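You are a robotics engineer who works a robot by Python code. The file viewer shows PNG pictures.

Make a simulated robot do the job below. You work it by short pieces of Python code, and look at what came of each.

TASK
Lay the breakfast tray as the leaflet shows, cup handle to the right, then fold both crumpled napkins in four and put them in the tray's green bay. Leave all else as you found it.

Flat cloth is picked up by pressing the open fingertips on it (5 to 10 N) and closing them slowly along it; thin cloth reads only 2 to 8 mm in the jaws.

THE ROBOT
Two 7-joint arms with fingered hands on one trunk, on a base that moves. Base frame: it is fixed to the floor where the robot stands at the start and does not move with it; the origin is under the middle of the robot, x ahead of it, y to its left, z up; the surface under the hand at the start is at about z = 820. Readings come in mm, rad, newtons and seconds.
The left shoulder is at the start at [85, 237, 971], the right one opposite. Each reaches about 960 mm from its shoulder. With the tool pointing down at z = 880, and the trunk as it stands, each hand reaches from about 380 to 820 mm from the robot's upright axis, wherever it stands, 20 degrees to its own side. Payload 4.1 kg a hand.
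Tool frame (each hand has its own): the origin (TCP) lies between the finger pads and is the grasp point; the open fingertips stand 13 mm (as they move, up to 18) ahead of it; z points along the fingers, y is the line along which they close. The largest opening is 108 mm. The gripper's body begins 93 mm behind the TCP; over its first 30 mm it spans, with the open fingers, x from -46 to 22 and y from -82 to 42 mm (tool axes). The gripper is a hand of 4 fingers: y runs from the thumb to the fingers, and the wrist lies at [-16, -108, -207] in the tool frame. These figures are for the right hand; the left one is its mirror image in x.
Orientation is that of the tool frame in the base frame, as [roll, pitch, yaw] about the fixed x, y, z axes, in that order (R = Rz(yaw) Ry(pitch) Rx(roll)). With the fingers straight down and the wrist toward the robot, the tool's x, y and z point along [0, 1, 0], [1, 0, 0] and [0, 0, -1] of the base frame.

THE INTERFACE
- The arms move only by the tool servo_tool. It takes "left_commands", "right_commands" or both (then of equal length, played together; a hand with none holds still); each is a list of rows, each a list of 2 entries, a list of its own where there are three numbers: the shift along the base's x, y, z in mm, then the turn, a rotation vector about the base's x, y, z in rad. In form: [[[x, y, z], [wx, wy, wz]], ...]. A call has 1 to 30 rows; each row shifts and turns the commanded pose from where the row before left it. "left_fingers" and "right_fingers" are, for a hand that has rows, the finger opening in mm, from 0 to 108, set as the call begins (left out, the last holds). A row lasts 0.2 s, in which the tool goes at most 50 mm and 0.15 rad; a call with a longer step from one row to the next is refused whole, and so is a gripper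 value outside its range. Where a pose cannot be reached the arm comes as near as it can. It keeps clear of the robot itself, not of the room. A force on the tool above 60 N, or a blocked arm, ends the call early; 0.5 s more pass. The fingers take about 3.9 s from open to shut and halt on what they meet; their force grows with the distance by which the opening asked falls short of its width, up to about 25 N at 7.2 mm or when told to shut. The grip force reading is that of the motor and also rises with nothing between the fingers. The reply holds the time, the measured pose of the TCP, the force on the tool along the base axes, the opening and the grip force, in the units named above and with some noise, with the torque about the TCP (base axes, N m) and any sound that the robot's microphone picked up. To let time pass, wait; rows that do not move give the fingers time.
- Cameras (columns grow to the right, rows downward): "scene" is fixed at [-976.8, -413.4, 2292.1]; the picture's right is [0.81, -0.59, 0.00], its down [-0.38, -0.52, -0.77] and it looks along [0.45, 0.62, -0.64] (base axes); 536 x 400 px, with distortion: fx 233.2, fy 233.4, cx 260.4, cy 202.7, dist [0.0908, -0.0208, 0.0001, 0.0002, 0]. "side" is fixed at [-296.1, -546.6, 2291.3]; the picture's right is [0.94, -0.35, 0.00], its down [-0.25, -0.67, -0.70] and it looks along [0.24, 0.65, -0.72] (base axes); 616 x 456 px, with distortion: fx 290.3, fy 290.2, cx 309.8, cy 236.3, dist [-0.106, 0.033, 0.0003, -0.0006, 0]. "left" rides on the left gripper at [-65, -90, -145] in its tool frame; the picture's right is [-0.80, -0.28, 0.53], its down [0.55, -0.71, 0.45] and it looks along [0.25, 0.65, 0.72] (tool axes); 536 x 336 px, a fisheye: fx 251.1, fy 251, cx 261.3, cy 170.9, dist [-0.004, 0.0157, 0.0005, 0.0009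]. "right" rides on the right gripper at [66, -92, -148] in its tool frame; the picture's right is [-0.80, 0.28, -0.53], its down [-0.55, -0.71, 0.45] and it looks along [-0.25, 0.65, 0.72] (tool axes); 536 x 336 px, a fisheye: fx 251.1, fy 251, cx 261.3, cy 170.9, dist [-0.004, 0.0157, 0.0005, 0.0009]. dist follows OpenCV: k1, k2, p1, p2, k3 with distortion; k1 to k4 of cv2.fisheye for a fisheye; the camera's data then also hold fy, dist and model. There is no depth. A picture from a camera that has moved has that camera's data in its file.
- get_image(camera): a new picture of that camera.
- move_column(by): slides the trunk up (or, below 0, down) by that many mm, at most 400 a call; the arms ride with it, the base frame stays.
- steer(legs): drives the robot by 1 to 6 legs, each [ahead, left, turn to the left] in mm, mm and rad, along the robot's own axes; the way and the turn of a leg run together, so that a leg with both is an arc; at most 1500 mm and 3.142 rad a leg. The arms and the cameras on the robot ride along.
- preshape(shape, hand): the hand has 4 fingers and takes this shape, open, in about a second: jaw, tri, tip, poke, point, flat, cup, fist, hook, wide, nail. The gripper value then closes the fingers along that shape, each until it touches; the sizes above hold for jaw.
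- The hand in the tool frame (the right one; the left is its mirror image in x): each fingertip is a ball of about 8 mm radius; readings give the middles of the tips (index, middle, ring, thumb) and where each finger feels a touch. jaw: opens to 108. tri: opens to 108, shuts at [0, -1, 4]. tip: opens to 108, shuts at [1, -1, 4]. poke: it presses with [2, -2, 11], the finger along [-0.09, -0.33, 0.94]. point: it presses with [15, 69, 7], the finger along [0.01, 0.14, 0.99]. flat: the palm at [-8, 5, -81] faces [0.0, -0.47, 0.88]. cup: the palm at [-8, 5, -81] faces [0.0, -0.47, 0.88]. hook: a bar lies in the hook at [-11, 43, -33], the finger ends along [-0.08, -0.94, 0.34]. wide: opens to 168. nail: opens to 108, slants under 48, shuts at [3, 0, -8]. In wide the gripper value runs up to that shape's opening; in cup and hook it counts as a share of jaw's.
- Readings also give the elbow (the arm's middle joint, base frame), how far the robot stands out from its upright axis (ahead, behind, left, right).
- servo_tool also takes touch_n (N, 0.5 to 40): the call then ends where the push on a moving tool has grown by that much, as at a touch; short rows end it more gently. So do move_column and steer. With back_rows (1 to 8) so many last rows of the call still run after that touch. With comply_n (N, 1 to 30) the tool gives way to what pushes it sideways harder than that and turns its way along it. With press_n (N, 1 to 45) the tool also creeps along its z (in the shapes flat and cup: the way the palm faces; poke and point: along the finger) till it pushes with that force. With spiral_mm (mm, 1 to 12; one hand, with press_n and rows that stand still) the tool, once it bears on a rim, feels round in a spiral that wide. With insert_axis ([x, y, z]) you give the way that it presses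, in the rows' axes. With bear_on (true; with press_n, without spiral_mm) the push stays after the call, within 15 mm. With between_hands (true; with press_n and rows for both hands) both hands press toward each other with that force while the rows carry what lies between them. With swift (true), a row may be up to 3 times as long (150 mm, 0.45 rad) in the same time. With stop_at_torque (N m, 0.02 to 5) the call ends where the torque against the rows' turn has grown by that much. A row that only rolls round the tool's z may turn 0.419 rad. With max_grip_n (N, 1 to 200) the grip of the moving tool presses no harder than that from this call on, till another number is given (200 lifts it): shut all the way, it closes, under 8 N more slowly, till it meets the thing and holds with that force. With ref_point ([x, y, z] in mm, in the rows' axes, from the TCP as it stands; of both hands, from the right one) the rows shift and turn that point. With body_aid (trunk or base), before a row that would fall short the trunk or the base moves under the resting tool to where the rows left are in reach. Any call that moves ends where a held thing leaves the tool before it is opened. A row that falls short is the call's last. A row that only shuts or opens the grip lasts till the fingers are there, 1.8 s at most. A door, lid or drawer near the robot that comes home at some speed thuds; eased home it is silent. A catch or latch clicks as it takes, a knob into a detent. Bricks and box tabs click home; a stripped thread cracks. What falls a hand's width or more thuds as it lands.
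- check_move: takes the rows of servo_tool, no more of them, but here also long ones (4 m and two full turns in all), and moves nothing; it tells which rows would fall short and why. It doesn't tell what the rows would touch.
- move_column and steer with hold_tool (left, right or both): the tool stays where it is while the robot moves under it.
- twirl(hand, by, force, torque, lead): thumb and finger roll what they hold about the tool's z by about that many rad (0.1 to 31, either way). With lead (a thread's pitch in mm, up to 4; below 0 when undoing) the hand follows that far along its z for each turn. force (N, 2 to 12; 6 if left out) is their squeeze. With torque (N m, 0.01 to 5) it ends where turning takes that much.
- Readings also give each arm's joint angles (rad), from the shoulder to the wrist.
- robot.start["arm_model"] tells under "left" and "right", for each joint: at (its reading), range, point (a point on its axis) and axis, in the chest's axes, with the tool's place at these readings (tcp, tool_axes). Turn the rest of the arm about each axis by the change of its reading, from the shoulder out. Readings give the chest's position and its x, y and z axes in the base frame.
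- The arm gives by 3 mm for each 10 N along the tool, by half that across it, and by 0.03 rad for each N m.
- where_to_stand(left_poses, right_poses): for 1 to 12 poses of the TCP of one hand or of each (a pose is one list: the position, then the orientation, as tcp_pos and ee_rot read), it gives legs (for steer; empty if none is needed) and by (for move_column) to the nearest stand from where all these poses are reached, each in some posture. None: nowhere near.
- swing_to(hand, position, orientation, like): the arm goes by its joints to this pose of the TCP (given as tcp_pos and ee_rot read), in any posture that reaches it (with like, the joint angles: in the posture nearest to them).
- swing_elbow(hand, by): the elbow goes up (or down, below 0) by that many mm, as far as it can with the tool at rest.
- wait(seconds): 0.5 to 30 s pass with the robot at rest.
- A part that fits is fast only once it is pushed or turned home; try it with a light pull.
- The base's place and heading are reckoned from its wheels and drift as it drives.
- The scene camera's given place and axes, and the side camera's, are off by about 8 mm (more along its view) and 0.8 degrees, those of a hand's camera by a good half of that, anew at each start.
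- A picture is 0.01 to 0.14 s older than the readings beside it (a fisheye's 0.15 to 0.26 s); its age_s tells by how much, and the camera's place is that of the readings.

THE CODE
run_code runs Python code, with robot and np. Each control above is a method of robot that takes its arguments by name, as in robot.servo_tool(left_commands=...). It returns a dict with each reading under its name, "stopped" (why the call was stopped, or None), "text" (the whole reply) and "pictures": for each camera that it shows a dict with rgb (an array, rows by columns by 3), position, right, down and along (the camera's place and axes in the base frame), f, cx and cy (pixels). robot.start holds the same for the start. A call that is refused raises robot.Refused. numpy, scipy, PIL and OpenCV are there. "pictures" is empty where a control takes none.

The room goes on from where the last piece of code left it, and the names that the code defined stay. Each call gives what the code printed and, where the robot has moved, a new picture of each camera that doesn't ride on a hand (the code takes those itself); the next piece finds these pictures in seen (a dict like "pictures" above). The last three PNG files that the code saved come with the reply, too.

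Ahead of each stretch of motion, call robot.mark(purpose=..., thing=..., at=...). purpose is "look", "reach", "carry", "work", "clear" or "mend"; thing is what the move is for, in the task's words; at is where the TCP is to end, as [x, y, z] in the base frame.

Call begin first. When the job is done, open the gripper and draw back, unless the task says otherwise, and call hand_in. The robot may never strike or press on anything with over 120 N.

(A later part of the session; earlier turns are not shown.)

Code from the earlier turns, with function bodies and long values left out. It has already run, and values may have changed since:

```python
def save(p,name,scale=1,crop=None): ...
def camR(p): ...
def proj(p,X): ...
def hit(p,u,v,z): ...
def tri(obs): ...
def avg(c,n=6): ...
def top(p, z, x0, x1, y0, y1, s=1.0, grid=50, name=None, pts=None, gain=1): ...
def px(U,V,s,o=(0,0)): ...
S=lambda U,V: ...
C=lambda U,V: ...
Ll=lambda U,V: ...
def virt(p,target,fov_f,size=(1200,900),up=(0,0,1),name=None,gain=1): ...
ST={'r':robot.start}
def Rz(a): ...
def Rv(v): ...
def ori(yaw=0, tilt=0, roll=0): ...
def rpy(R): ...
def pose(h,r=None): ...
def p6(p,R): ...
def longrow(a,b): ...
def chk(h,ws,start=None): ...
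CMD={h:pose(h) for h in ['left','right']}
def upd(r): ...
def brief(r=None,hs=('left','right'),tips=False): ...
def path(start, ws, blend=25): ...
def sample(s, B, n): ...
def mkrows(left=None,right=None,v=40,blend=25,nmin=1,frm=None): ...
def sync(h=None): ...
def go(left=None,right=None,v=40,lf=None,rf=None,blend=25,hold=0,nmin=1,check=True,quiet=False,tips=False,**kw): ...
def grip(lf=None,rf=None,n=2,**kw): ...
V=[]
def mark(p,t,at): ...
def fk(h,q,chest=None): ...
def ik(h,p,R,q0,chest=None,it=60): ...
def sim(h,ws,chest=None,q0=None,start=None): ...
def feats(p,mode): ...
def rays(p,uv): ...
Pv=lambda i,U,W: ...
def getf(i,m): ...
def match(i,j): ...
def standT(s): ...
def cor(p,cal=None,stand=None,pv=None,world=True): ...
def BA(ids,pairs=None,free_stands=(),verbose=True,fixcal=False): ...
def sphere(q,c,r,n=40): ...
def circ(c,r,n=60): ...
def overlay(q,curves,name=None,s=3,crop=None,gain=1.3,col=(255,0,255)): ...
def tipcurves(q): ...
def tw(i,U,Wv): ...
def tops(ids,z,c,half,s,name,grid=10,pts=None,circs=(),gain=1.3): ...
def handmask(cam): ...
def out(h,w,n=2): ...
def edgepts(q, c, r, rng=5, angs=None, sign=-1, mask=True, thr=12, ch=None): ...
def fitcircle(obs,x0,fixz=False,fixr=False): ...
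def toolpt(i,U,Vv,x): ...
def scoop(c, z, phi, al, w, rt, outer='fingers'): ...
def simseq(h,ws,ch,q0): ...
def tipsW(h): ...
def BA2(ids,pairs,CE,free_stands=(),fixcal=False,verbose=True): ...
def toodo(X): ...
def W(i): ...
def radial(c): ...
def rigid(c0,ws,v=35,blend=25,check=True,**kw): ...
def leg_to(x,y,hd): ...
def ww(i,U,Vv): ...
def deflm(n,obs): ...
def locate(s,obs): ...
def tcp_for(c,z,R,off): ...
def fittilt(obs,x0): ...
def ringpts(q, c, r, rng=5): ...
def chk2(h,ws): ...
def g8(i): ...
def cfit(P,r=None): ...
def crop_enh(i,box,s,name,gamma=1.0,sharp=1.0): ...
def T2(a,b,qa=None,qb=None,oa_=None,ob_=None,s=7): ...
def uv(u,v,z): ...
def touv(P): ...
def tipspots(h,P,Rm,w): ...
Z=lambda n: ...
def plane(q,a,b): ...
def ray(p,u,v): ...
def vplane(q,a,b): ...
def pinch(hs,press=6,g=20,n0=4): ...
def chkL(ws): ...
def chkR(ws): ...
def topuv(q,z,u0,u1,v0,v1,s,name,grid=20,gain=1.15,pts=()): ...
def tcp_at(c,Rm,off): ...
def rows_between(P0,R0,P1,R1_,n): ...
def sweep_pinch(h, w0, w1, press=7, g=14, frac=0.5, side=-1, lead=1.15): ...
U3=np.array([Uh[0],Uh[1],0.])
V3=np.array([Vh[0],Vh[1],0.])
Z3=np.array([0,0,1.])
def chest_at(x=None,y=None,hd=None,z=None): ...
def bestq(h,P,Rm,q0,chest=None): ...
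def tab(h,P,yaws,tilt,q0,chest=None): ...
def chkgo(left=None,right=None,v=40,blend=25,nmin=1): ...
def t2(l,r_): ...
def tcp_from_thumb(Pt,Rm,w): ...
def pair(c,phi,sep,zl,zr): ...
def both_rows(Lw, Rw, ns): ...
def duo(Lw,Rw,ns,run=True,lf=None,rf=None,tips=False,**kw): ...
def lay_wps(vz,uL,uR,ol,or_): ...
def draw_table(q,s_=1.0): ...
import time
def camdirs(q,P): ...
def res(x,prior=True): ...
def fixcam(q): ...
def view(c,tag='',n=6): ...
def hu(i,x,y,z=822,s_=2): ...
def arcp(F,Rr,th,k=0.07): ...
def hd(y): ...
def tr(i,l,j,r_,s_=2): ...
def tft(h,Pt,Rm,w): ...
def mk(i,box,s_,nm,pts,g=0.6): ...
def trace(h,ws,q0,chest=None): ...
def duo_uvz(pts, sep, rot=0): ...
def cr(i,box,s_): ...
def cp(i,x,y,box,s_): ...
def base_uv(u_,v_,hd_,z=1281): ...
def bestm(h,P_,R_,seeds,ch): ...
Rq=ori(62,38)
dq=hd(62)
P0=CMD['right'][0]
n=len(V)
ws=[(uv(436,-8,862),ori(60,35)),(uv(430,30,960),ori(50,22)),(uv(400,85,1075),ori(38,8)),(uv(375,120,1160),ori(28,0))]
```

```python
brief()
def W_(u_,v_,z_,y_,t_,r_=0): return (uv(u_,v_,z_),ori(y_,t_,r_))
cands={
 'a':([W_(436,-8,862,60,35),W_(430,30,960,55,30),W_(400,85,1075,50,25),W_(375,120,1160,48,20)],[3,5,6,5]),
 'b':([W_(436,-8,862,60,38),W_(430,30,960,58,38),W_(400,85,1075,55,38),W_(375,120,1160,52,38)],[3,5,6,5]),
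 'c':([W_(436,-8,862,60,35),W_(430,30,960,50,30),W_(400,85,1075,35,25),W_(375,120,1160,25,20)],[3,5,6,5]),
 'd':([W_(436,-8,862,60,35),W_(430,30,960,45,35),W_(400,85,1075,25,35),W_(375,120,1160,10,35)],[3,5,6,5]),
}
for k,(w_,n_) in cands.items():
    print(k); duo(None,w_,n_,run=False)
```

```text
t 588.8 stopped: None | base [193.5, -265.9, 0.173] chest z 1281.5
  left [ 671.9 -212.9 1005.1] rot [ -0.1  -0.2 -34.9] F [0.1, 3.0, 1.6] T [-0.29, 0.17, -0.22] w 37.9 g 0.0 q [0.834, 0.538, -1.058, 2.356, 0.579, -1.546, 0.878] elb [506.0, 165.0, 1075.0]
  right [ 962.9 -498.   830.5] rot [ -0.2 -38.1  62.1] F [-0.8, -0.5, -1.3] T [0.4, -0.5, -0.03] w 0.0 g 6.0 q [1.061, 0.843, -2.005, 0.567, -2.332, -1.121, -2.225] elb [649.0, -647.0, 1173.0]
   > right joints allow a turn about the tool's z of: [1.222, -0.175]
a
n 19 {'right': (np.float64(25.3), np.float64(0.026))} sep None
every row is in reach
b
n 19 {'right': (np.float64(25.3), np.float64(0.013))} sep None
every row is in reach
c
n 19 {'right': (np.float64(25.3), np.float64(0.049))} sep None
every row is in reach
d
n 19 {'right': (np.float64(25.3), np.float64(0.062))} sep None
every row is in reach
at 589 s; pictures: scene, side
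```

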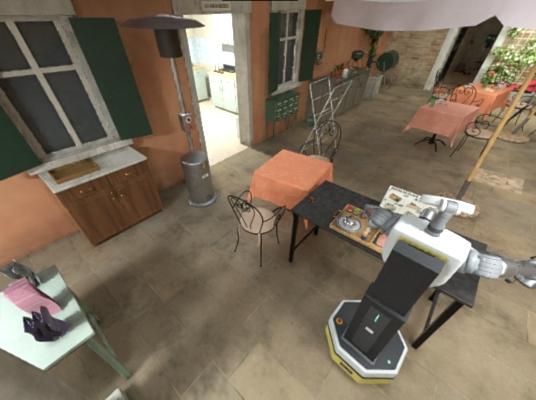

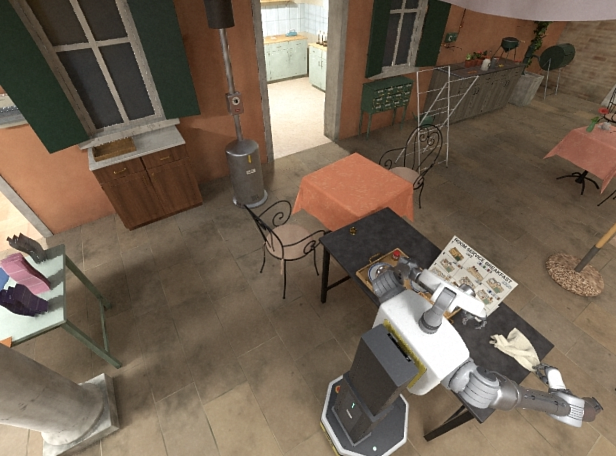

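```python
print(U3,V3,np.degrees(np.arctan2(U3[1],U3[0])))
def chk(Lw,Rw,ns):
    o,Qs,n=both_rows(Lw,Rw,ns)
    t=robot.check_move(**{h+'_commands':o[h] for h in o})['text']
    return ' | '.join(l[:150] for l in t.split('\n') if 'fingertips' not in l)
q0=np.array(ST['r']['right_joint angles'])
for y1,t1 in [(35,20),(20,25),(10,25),(0,25),(10,10),(20,10),(0,10),(-10,20),(10,40),(-10,35)]:
    w_=[W_(436,-8,862,55,35),W_(428,25,950,y1,t1),W_(400,85,1075,0.5*(y1+25),t1*0.3),W_(375,120,1160,25,0)]
    print(y1,t1,chk(None,w_,[3,7,6,5]))
    print('    q at mid',np.round(bestq('right',*w_[1],q0)[0],2))
```

```text
[0.97667228 0.21473533 0.        ] [-0.21473533  0.97667228  0.        ] 12.4
35 20 every row is in reach
    q at mid [ 1.33  1.25 -1.81  1.48 -2.06 -0.02 -2.47]
20 25 every row is in reach
    q at mid [ 0.5   1.06 -0.55  1.66 -2.48  0.59 -2.57]
10 25 every row is in reach
    q at mid [ 1.63  1.06 -2.57  1.51 -0.87 -0.56 -3.  ]
0 25 right hand would fall short: row 10 (row 10: joint 5 at its end (1 is at the shoulder); short by 8.0 mm and 0.052 rad; another posture of the arm reac
    q at mid [ 1.61  1.04 -2.57  1.52 -0.72 -0.59 -3.  ]
10 10 every row is in reach
    q at mid [ 1.47  1.16 -1.84  1.62 -2.41  0.57 -1.73]
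20 10 every row is in reach
    q at mid [ 1.55  1.16 -1.99  1.57 -2.34  0.33 -1.86]
0 10 every row is in reach
    q at mid [ 1.57  1.1  -1.95  1.64 -2.45  0.72 -1.47]
-10 20 every row is in reach
    q at mid [ 1.66  0.96 -2.14  1.75 -2.68  1.   -0.97]
10 40 every row is in reach
    q at mid [ 1.5   1.02 -2.57  1.49 -0.87 -0.96 -3.  ]
-10 35 right hand would fall short: row 9, 10, 11, 12, 13, 14 (row 9: joint 5, 7 at its end (1 is at the shoulder); short by 11.0 mm and 0.122 rad; another p
    q at mid [ 1.49  0.97 -2.57  1.58 -0.49 -1.04 -3.  ]
at 589 s; pictures: scene, side
```

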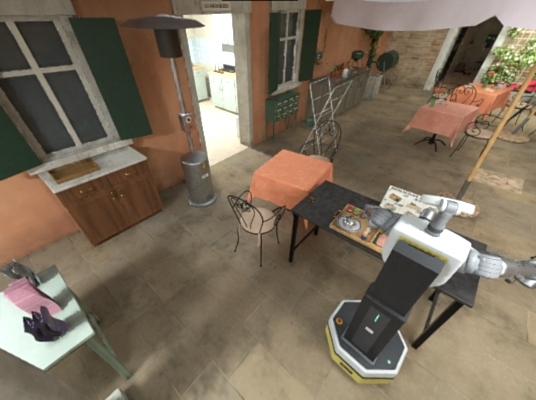

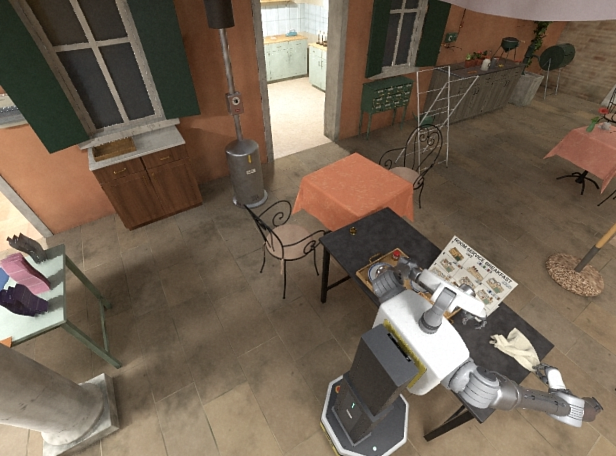

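```python
w_=[W_(436,-8,862,55,35),W_(428,25,950,26,17),W_(400,85,1075,25,5),W_(375,120,1165,25,0)]
print(chk(None,w_,[3,7,6,5]))
mark('carry','cream napkin',w_[-1][0])
r=duo(None,w_,[3,7,6,5])
import time; time.sleep(1.0)
a=view('left','cream lifted'); b=view('right','cream lifted'); print(a,b,len(V))
save(V[-2],'l.png',2); save(V[-1],'r.png',2)
```

```text
every row is in reach
t 594.7 stopped: None | base [193.5, -265.9, 0.173] chest z 1281.4
  right [ 874.3 -383.  1164.6] rot [ 0.3  0.1 24.9] F [-0.9, 2.3, -2.4] T [-0.23, -0.28, -0.14] w 0.0 g 13.5 q [1.353, 1.262, -1.073, 1.738, -1.756, 1.136, -2.567] elb [612.0, -730.0, 1350.0]
   > right joints allow a turn about the tool's z of: [5.934, -0.175]
  uv right [ 375.2  119.2 1164.6] err [ 0.3 -0.7 -0.4]
{'position': array([ 553.28977131, -209.74050321, 1160.55059258]), 'right': array([-0.69786798, -0.4817808 , -0.52993508]), 'down': array([-0.25738286,  0.85927676, -0.44213284]), 'along': array([ 0.66841128, -0.17212147, -0.72358804]), 'f': 251.1, 'cx': 261.3, 'cy': 170.9, 'fy': 251.0, 'dist': array([-0.004 ,  0.0157,  0.0005,  0.0009]), 'model': 'fisheye', 'age_s': 0.166, 'rgb': array([[[1, 1, 1],
        [1, 1, 1],
        [1, 1, 1],
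        ...,
        [1, 1, 1],
        [1, 1, 0],
        [1, 2, 1]],

       [[0, 0, 0],
        [0, 0, 0],
        [0, 1, 0],
        ...,
        [1, 0, 1],
        [1, 1, 0],
        [1, 1, 1]],

       [[0, 0, 0],
        [0, 0, 0],
        [0, 0, 0],
        ...,
        [1, 1, 0],
        [1, 1, 0],
        [0, 1, 1]],

       ...,

       [[1, 1, 1],
        [1, 0, 1],
        [1, 1, 1],
        ...,
        [1, 1, 1],
        [1, 1, 1],
        [2, 2, 2]],

       [[1, 1, 1],
        [0, 0, 0],
        [1, 0, 0],
        ...,
        [1, 1, 1],
        [1, 1, 1],
        [1, 1, 1]],

       [[0, 1, 0],
        [0, 0, 0],
        [1, 1, 1],
        ...,
        [1, 1, 1],
        [1, 1, 1],
        [2, 2, 3]]], shape=(336, 536, 3), dtype=uint8), 'cam': 'left', 'tag': 'cream lifted', 'base': [193.5, -265.9, 0.173], 'stand': 5, 'tips': [[-9.1, 27.0, 4.3], [9.8, 27.5, 3.9], [27.1, -6.5, -60.8], [2.5, -28.2, 2.8]], 'tcp': (array([ 672., -213., 1005.]), array([[ 0.57187931,  0.82033578,  0.00180343],
       [ 0.82033533, -0.57187087, -0.00369523],
       [-0.002     ,  0.00359264, -0.99999155]])), 'id': 304, 'fixed': True} {'position': array([ 766.66256736, -363.40238855, 1312.06915464]), 'right': array([ 0.59782443, -0.60750984,  0.52303949]), 'down': array([-0.41377258, -0.79262517, -0.44778128]), 'along': array([ 0.68663534,  0.05127247, -0.72520147]), 'f': 251.1, 'cx': 261.3, 'cy': 170.9, 'fy': 251.0, 'dist': array([-0.004 ,  0.0157,  0.0005,  0.0009]), 'model': 'fisheye', 'age_s': 0.184, 'rgb': array([[[1, 0, 0],
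        [0, 1, 1],
        [0, 0, 0],
        ...,
        [0, 0, 0],
        [0, 0, 0],
        [1, 1, 1]],

       [[0, 0, 0],
        [1, 1, 0],
        [0, 0, 0],
        ...,
        [0, 0, 0],
        [0, 0, 0],
        [1, 1, 1]],

       [[0, 0, 1],
        [1, 1, 1],
        [0, 0, 0],
        ...,
        [0, 0, 0],
        [0, 0, 0],
        [0, 0, 0]],

       ...,

       [[1, 1, 1],
        [1, 1, 1],
        [0, 0, 0],
        ...,
        [0, 0, 0],
        [0, 0, 0],
        [1, 1, 0]],

       [[0, 0, 0],
        [0, 0, 0],
        [0, 0, 0],
        ...,
        [0, 0, 0],
        [0, 0, 0],
        [0, 0, 0]],

       [[0, 0, 0],
        [1, 0, 1],
        [0, 0, 1],
        ...,
        [0, 1, 0],
        [0, 0, 0],
        [0, 1, 1]]], shape=(336, 536, 3), dtype=uint8), 'cam': 'right', 'tag': 'cream lifted', 'base': [193.5, -265.9, 0.173], 'stand': 5, 'tips': [[11.0, 3.7, 4.3], [-7.2, 0.0, 3.4], [-27.9, -3.4, -71.0], [1.0, -7.6, 3.8]], 'tcp': (array([ 874.3, -383. , 1164.6]), array([[-0.42068284,  0.90720083, -0.00354829],
       [ 0.907194  ,  0.42069479,  0.00386599],
       [ 0.00499998, -0.00159263, -0.99998623]])), 'id': 305, 'fixed': True} 306
at 597 s; pictures: scene, side, l.png, r.png
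```

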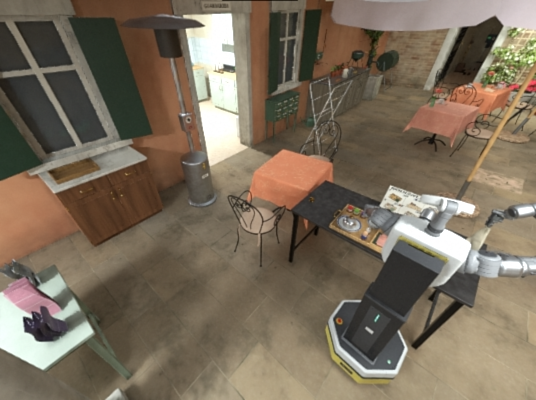

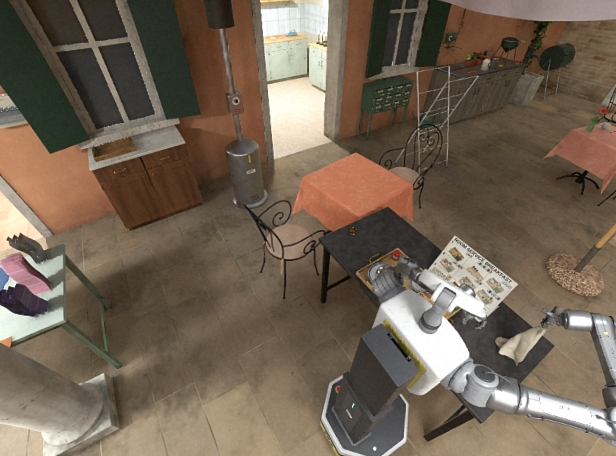

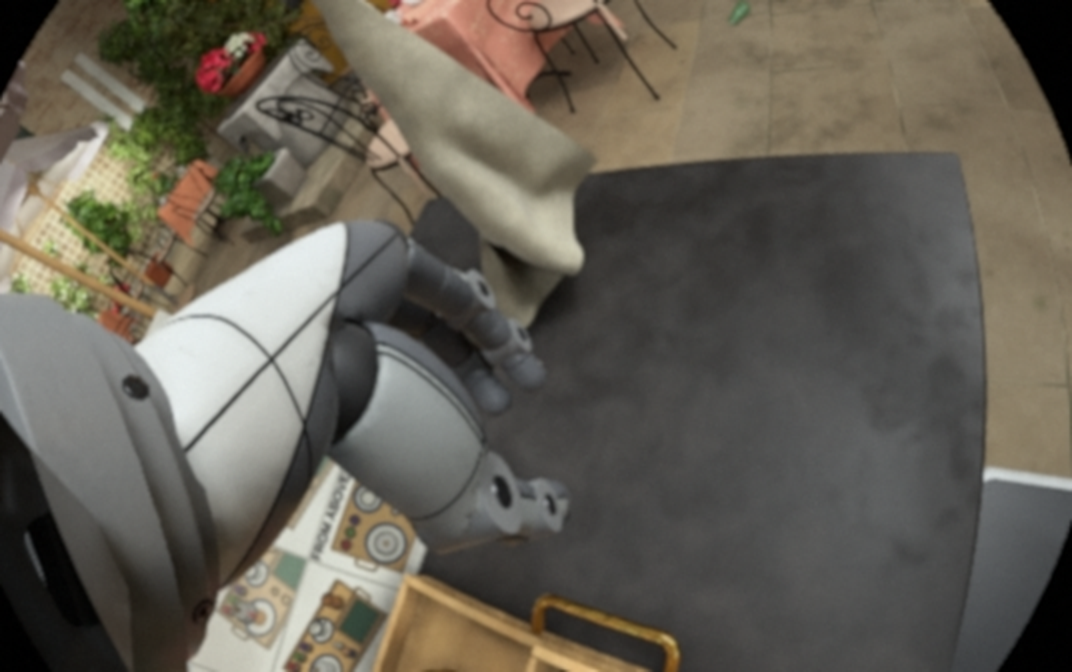

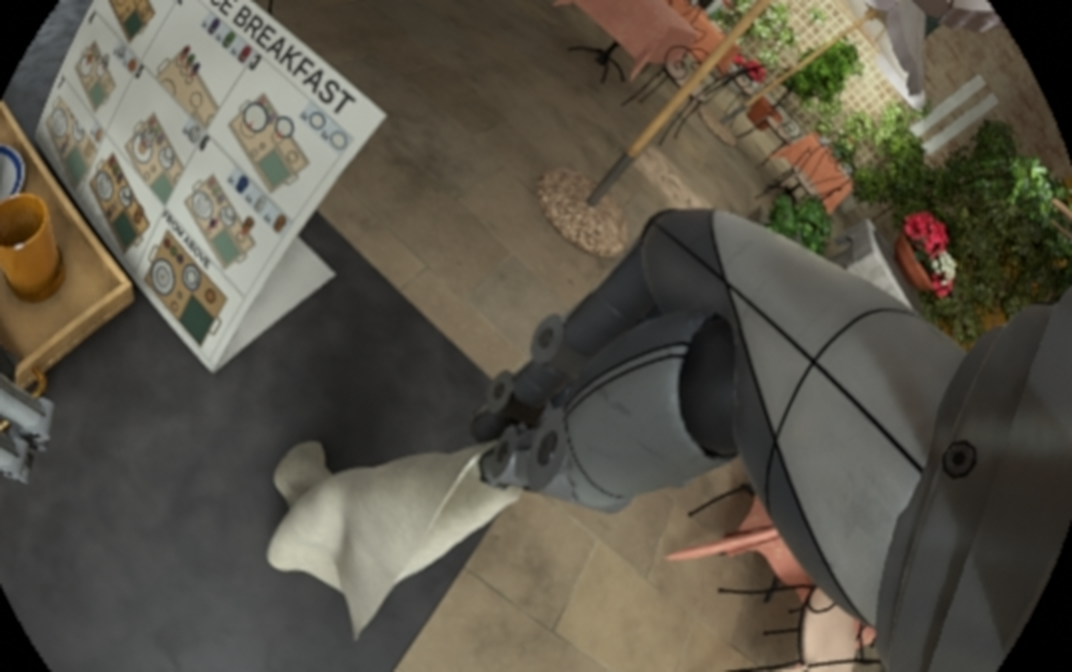

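```python
print(tr(304,(597,160),305,(357,638)))
print(tr(304,(575,270),305,(270,560)))
print(tr(304,(527,325),305,(315,442)))
crop_enh(304,(140,0,330,190),5,'l.png',0.8,True)
crop_enh(305,(120,190,290,336),5,'r.png',0.8,True)
```

```text
(array([310.7,  65.9, 898.8]), np.float64(1.6))
(array([319.7, 158.1, 865.7]), np.float64(2.7))
(array([435.8, 187.4, 789.2]), np.float64(9.0))
at 597 s; pictures: l.png, r.png
```

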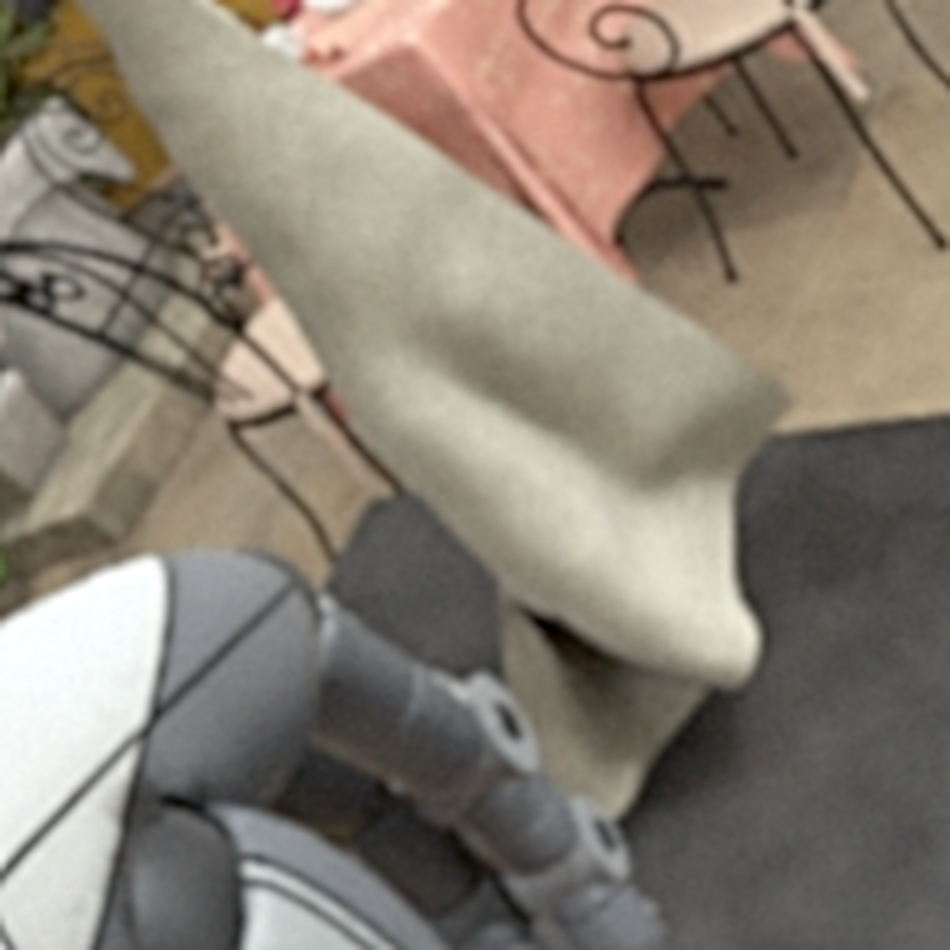

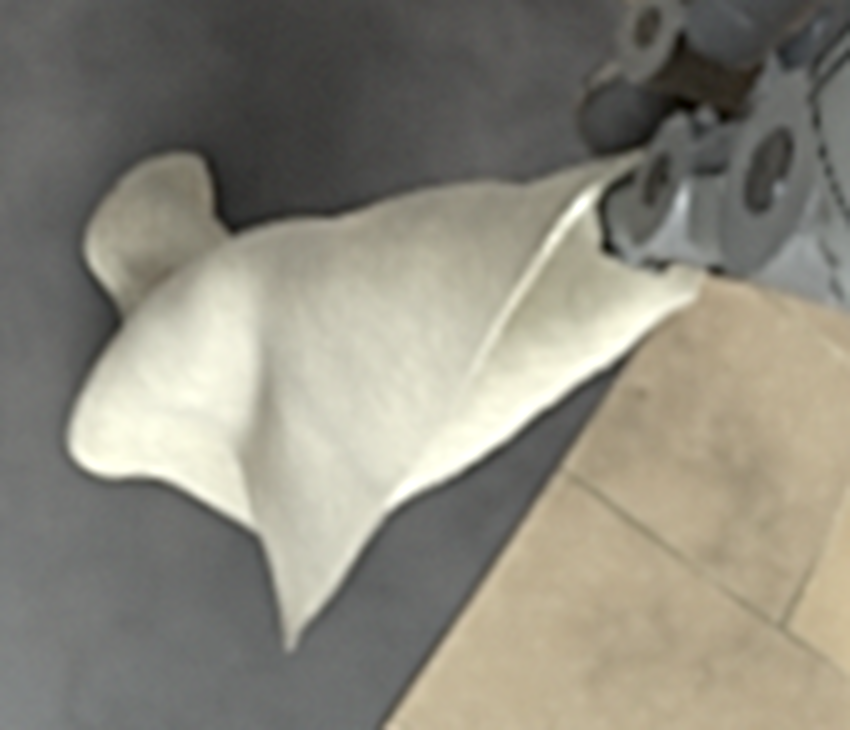

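```python
mark('carry','cream napkin',pose('right')[0]-225*hd(9.9))
r=upd(robot.steer(legs=[[-225,0,0]])); sync(); ST['stand']=6; brief(r)
for h in ('left','right'): print(h,touv(pose(h)[0]))
b_=r['robot x, y, heading']; print('base uv',touv([b_[0],b_[1],0]))
time.sleep(1.2)
_=view('left','after drive'); _=view('right','after drive'); print(len(V))
save(V[-2],'l.png',2); save(V[-1],'r.png',2)
```

```text
t 599.1 stopped: None | base [-28.1, -302.5, 0.169] chest z 1281.4
  left [ 449.5 -251.3 1004.6] rot [ -0.1  -0.1 -35. ] F [0.1, 2.3, 2.0] T [-0.05, 0.16, -0.13] w 37.9 g 0.1 q [0.833, 0.536, -1.058, 2.353, 0.579, -1.546, 0.874] elb [283.0, 126.0, 1075.0]
  right [ 652.2 -420.7 1164.2] rot [ 0.3  0.2 24.9] F [-1.1, -0.8, -0.8] T [0.14, -0.22, 0.16] w 0.0 g 14.0 q [1.353, 1.258, -1.073, 1.737, -1.758, 1.136, -2.567] elb [389.0, -768.0, 1350.0]
left [ -11.5  339.1 1004.6]
right [ 150.1  130.1 1164.2]
base uv [-488.9  391.6    0. ]
308
at 601 s; pictures: scene, side, l.png, r.png
```

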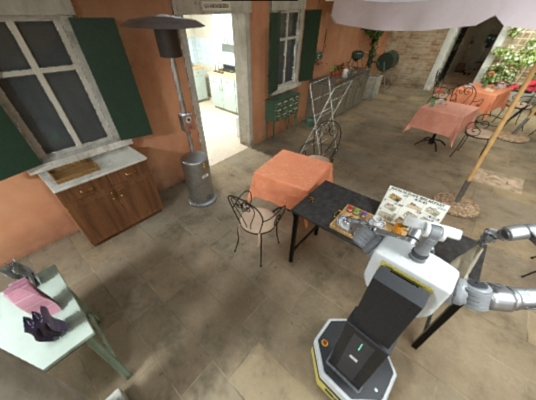

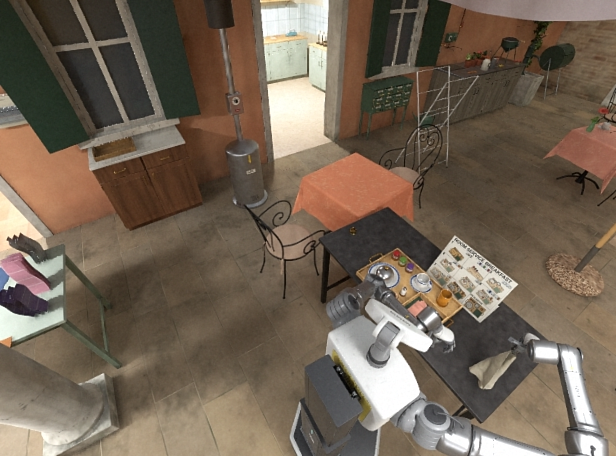

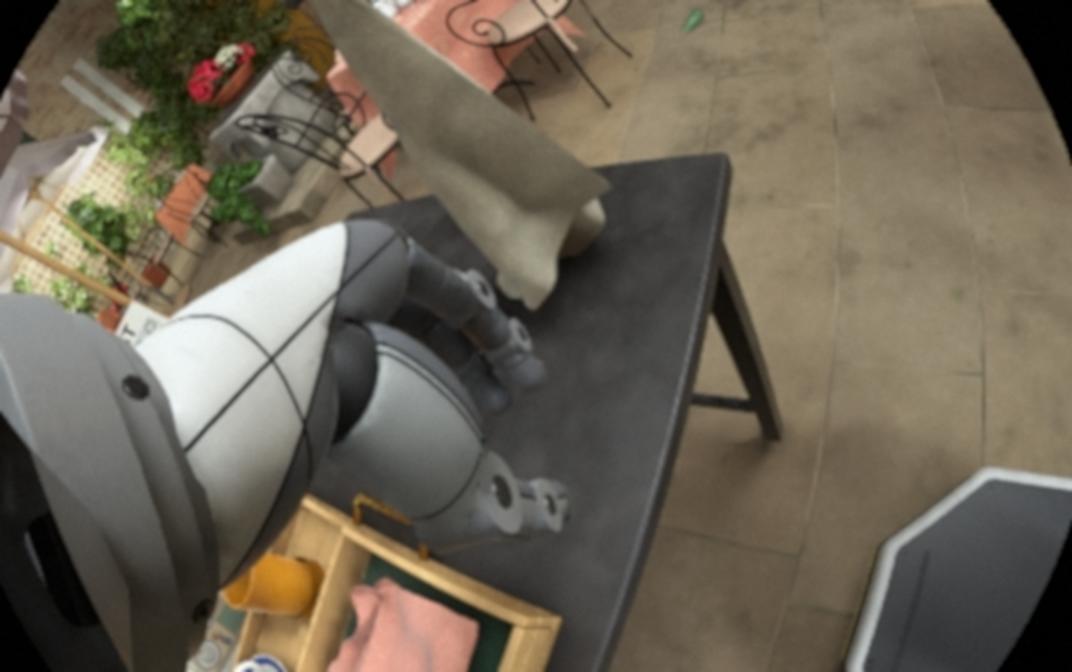

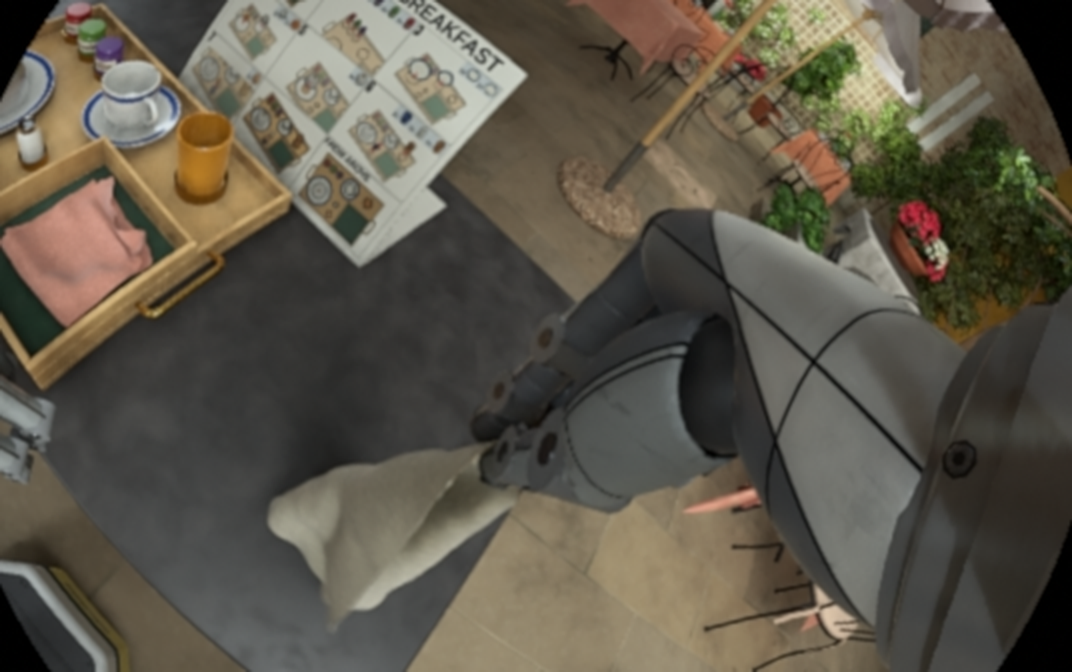

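```python
print('K3',tr(306,(612,186),307,(332,632)))
print('lobe',tr(306,(540,305),307,(268,515)))
print('table corner',hu(306,724,154,820),'front',hu(306,690,360,820),hu(306,615,620,820),'side',hu(306,610,165,820),hu(307,440,615,820),hu(307,490,535,820), 'front R',hu(307,150,580,820),hu(307,70,480,820))
crop_enh(306,(170,20,330,170),6,'l.png',0.8,True)
crop_enh(307,(120,200,280,336),6,'r.png',0.8,True)
```

```text
K3 (array([ 77.2,  91. , 878.1]), np.float64(0.7))
lobe (array([124.9, 196.6, 855.3]), np.float64(3.0))
table corner [  2.1   3.9 820. ] front [-8.00e-01  2.24e+02  8.20e+02] [-8.000e-01  4.235e+02  8.200e+02] side [131.3   2.3 820. ] [160.    1.4 820. ] [267.1   3.2 820. ] front R [  2.4 233.5 820. ] [  8.1 349.5 820. ]
at 601 s; pictures: l.png, r.png
```

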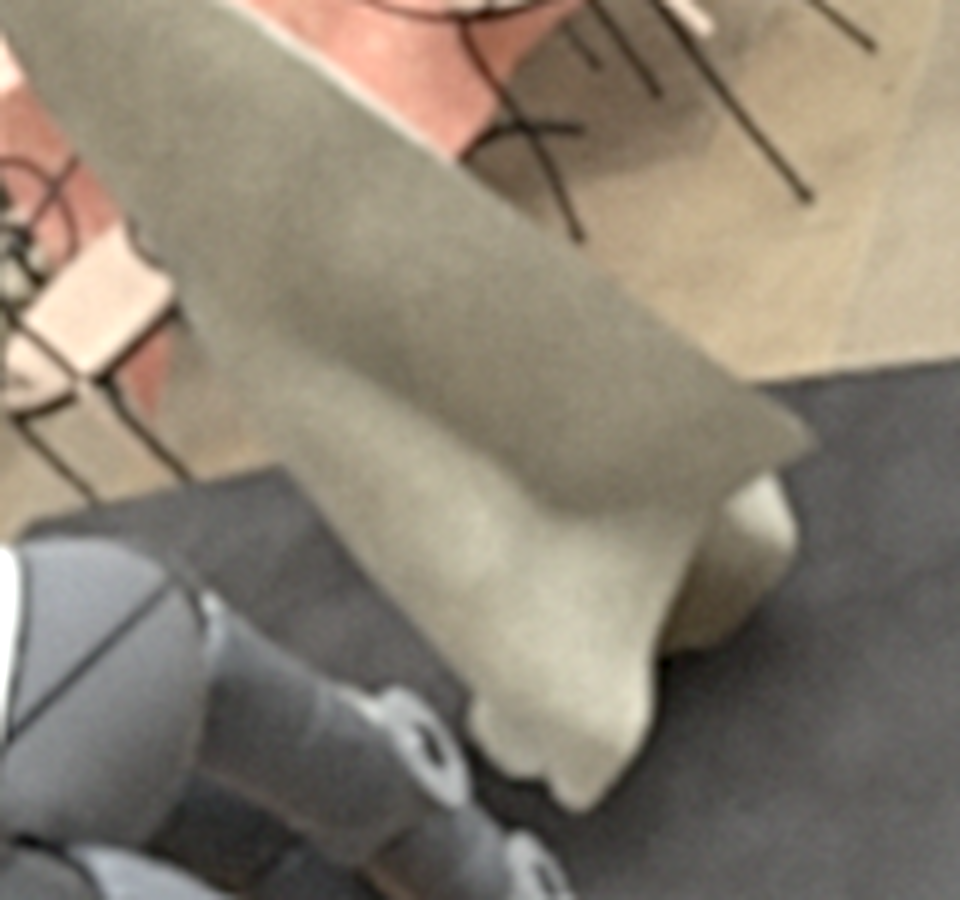

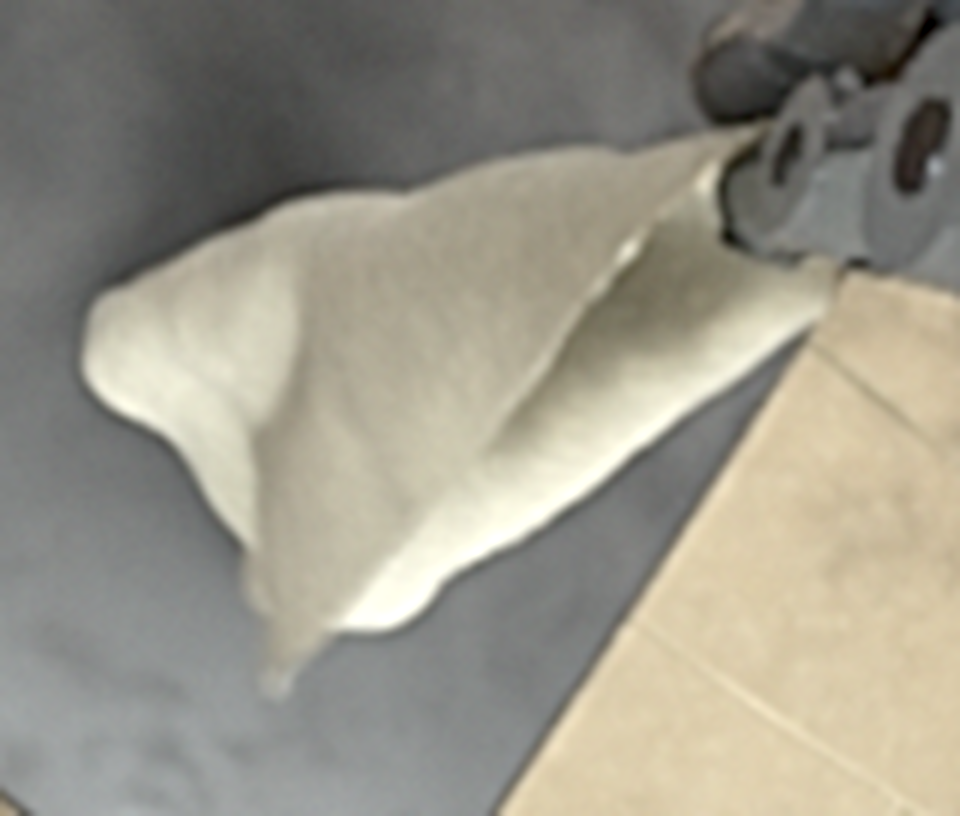

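```python
time.sleep(1.0)
_=view('left','still',10); _=view('right','still',10); print(len(V))
crop_enh(308,(220,40,330,170),7,'l.png',0.8,True)
crop_enh(309,(120,220,230,336),8,'r.png',0.8,True)
```

```text
310
at 603 s; pictures: l.png, r.png
```

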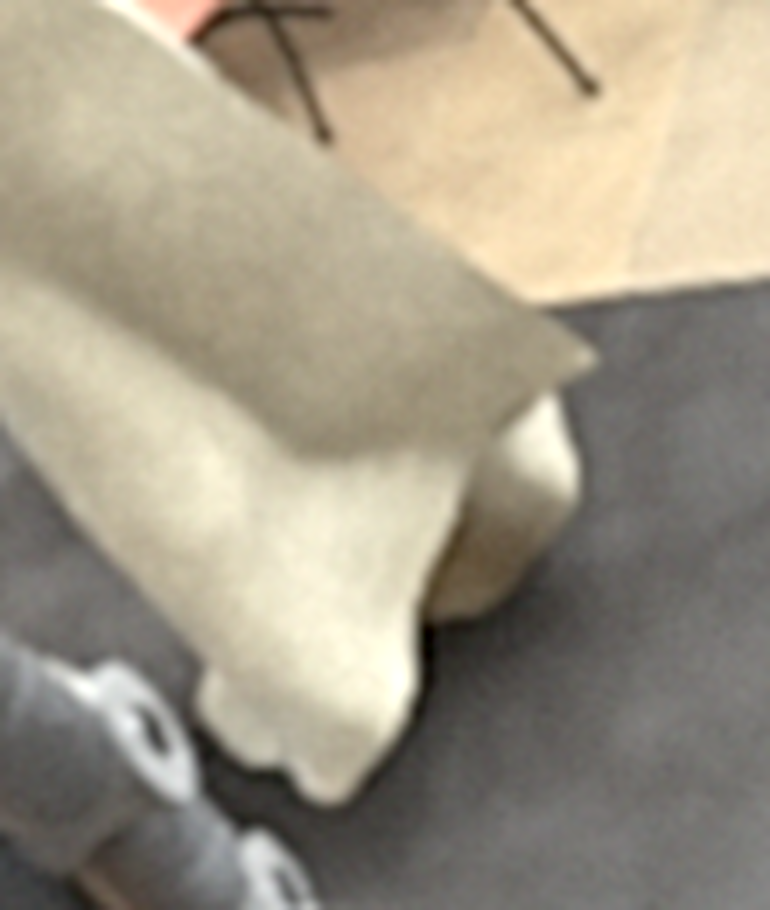

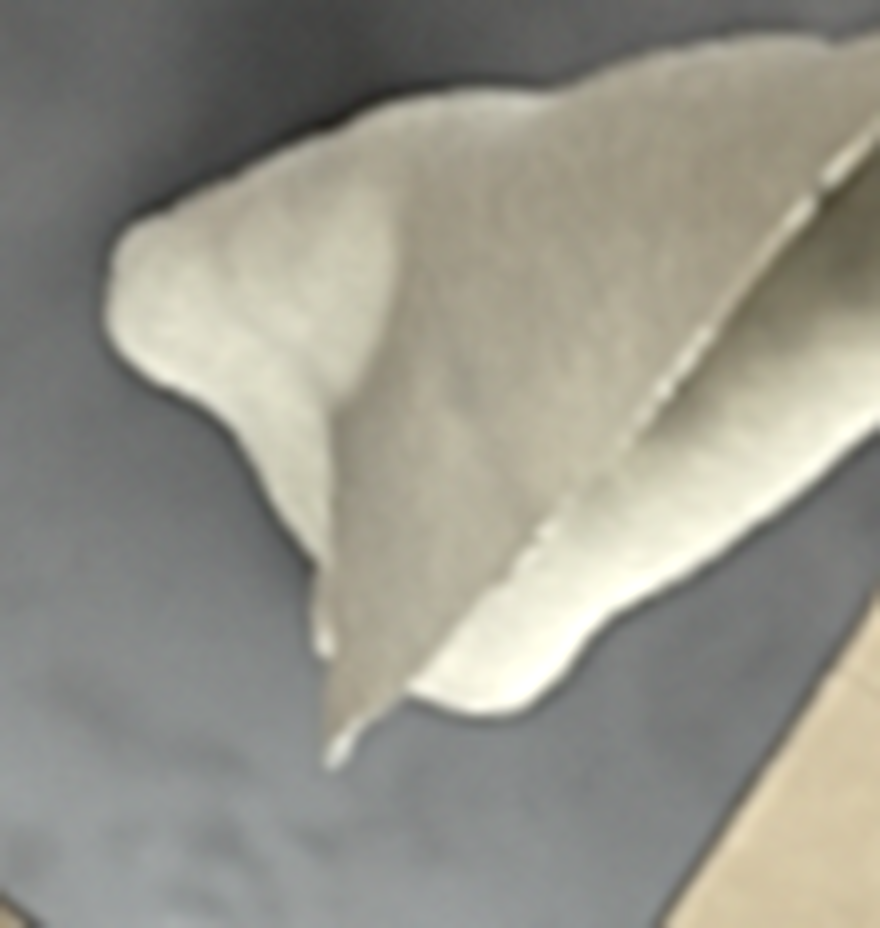

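```python
bl=(220,40); br=(120,220)
def T2(i,l,bl,sl,j,r_,br,sr):
    X,e=tri([cp(i,*l,bl,sl),cp(j,*r_,br,sr)]); return np.round(touv(X),1),round(float(np.abs(e).max()),1)
print('K3',T2(308,(598,358),bl,7,309,(331,770),br,8))
# hem matching by scanning
def match_curve(i,pl,bl,sl,j,pr,br,sr):
    pr=np.array(pr,float); s=np.r_[0,np.cumsum(np.linalg.norm(np.diff(pr,axis=0),axis=1))]
    ss=np.linspace(0,s[-1],200); C=np.c_[np.interp(ss,s,pr[:,0]),np.interp(ss,s,pr[:,1])]
    for l in pl:
        res=[T2(i,l,bl,sl,j,c,br,sr) for c in C]; es=[np.abs(tri([cp(i,*l,bl,sl),cp(j,*c,br,sr)])[1]).max() for c in C]
        k=int(np.argmin(es)); print(l,np.round(C[k]),res[k])
print('hem A'); match_curve(308,[(540,310),(450,245),(330,150),(220,75)],bl,7,309,[(331,770),(365,722),(410,683),(480,600),(545,530),(680,375),(810,200),(880,130)],br,8)
print('hem B'); match_curve(308,[(550,395),(495,432),(455,520),(425,600)],bl,7,309,[(331,770),(328,680),(333,580),(280,510),(225,420),(130,360)],br,8)
print('other lobe',T2(308,(578,480),bl,7,309,(500,712),br,8),T2(308,(548,400),bl,7,309,(500,712),br,8))
```

```text
K3 (array([ 70.9,  99.3, 891.5]), 0.4)
hem A
(540, 310) [348. 746.] (array([ 75.4, 103. , 912.9]), 0.1)
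(450, 245) [385. 705.] (array([ 83.6, 106.9, 940.4]), 0.0)
(330, 150) [430. 660.] (array([ 90.8, 112.2, 977.6]), 0.0)
(220, 75) [473. 608.] (array([  97.9,  117. , 1006.7]), 0.1)
hem B
(550, 395) [328. 693.] (array([ 83.1, 108.4, 889.5]), 0.0)
(495, 432) [331. 613.] (array([ 96.7, 117.6, 888. ]), 0.0)
(455, 520) [285. 517.] (array([107.7, 136.1, 877.9]), 0.1)
(425, 600) [235. 437.] (array([115. , 154.3, 869.8]), 0.0)
other lobe (array([117.1,  66.4, 813.8]), 3.6) (array([109.6,  72.2, 852.3]), 1.9)
at 603 s; pictures: none, as the robot has not moved
```

```python
Lw=[W_(-12,215,978,-38,0,15),W_(10,105,948,-42,0,33),W_(45,80,928,-42,0,38)]
print(chk(Lw,None,[5,5,4]))
Lw2=Lw+[W_(85,109,907,-42,0,38),W_(20,110,960,-40,0,30),W_(-30,160,1060,-36,0,15),W_(-15,205,1135,-33,0,0)]
print(chk(Lw2,None,[5,5,4,3,4,4,4]))
print(trace('left',Lw2,np.array(ST['r']['left_joint angles'])))
```

```text
every row is in reach
every row is in reach
0.46(j6) 0.33(j2) 0.23(j2) 0.30(j2) 0.37(j2) 0.49(j4) 0.36(j4)
at 603 s; pictures: scene, side
```

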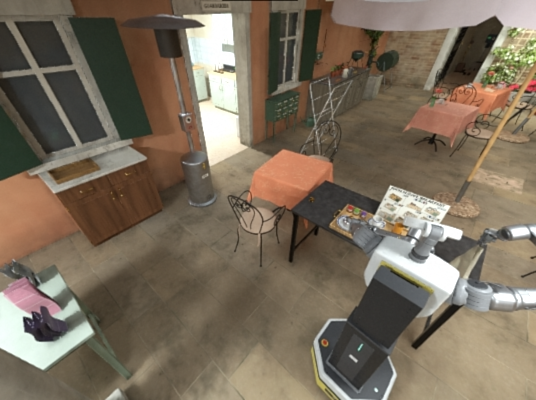

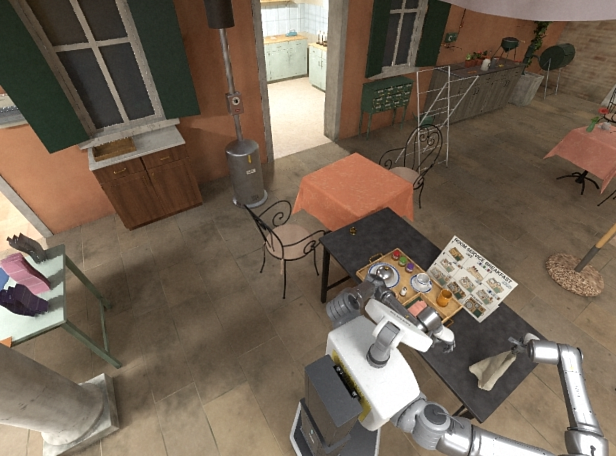

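```python
mark('reach','cream napkin',uv(85,109,907))
r=duo(Lw,None,[5,5,4],lf=32,tips=True)
time.sleep(1.0)
_=view('left','pregrasp',8); _=view('right','pregrasp',8); print(len(V))
save(V[-2],'l.png',2); save(V[-1],'r.png',2)
```

```text
t 606.6 stopped: None | base [-27.9, -302.5, 0.169] chest z 1282.3
  left [ 559.2 -492.2  928.1] rot [ 37.8   0.1 -41.8] F [-1.1, 2.2, 3.4] T [-0.32, 0.36, -0.16] w 29.2 g 0.1 q [1.405, -0.169, -1.709, 1.372, 0.445, -1.405, 1.012] elb [372.0, -173.0, 1185.0]
    tips [[-9.0, 22.9, 4.7], [10.7, 24.1, 4.2], [26.8, -6.8, -58.8], [2.1, -24.2, 2.9]]
   > left joints allow a turn about the tool's z of: [1.047, -0.175]
  uv left [ 44.   80.2 928.1] err [-1.1  0.   0.1]
312
at 607 s; pictures: scene, side, l.png, r.png
```

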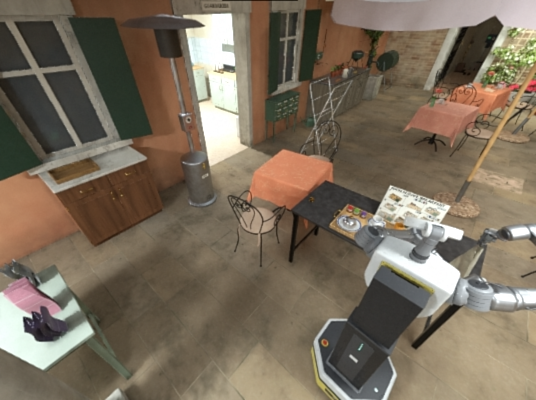

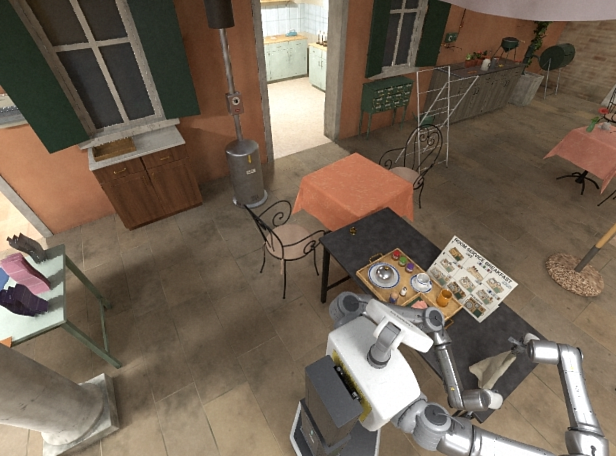

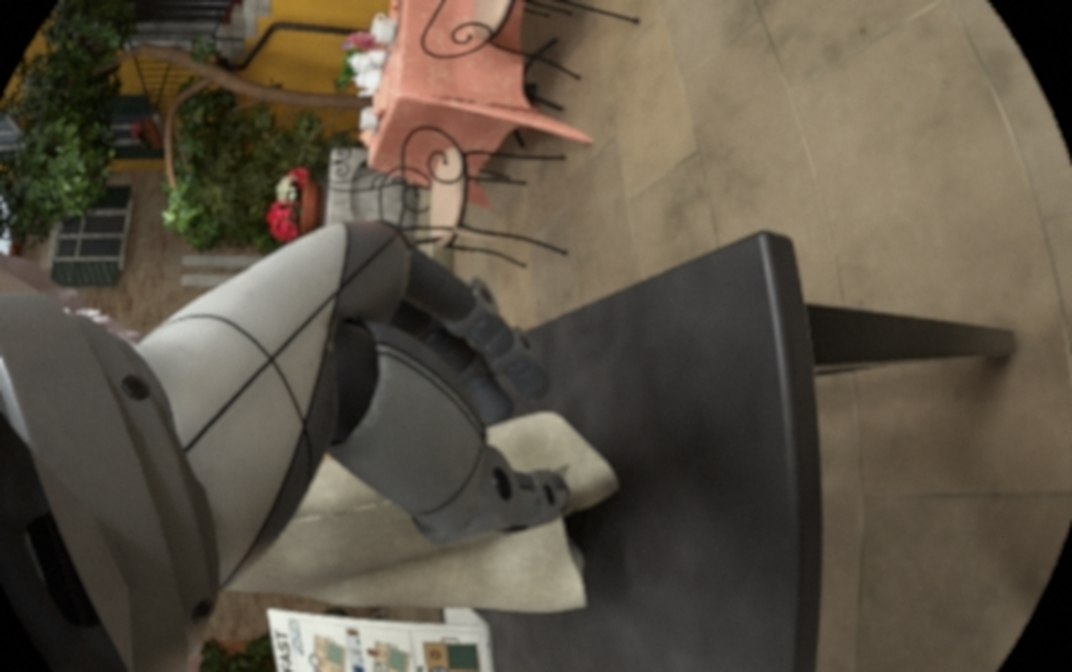

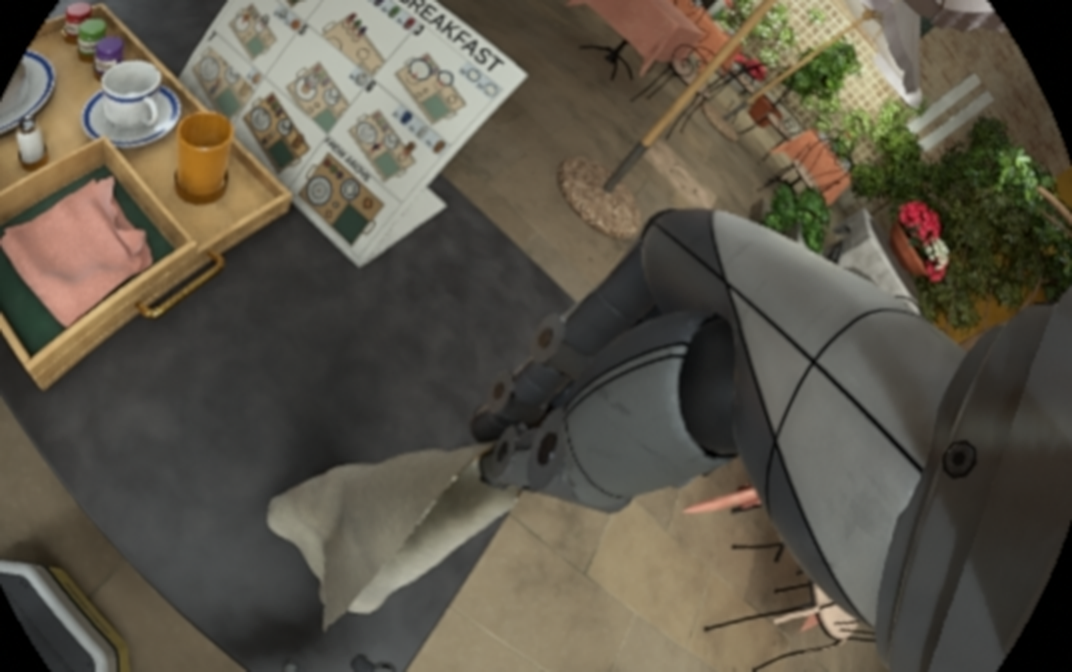

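```python
crop_enh(310,(220,180,330,290),8,'l.png',0.8,True)
print(proj(V[310],uv(70.9,99.3,891.5)))
print(tr(310,(567,465),311,(323,631)))
X,e=tri([(V[310],(567+.5)/2-.5,(465+.5)/2-.5),cp(308,598,358,bl,7),cp(309,331,770,br,8)]); print(touv(X),e)
for t_ in tipsW('left'): print(touv(t_))
```

```text
[286.94698081 234.0228126 ]
(array([ 71.5,  98.3, 894.7]), np.float64(1.1))
[ 71.2  98.9 893.2] [array([2. , 1.5]), array([-0.2, -1.1]), array([ 0.4, -0.3])]
[ 53.9  59.2 918.8]
[ 67.   67.1 931.3]
[ 28.   76.9 991. ]
[ 32.6 101.9 927.1]
at 607 s; pictures: l.png
```

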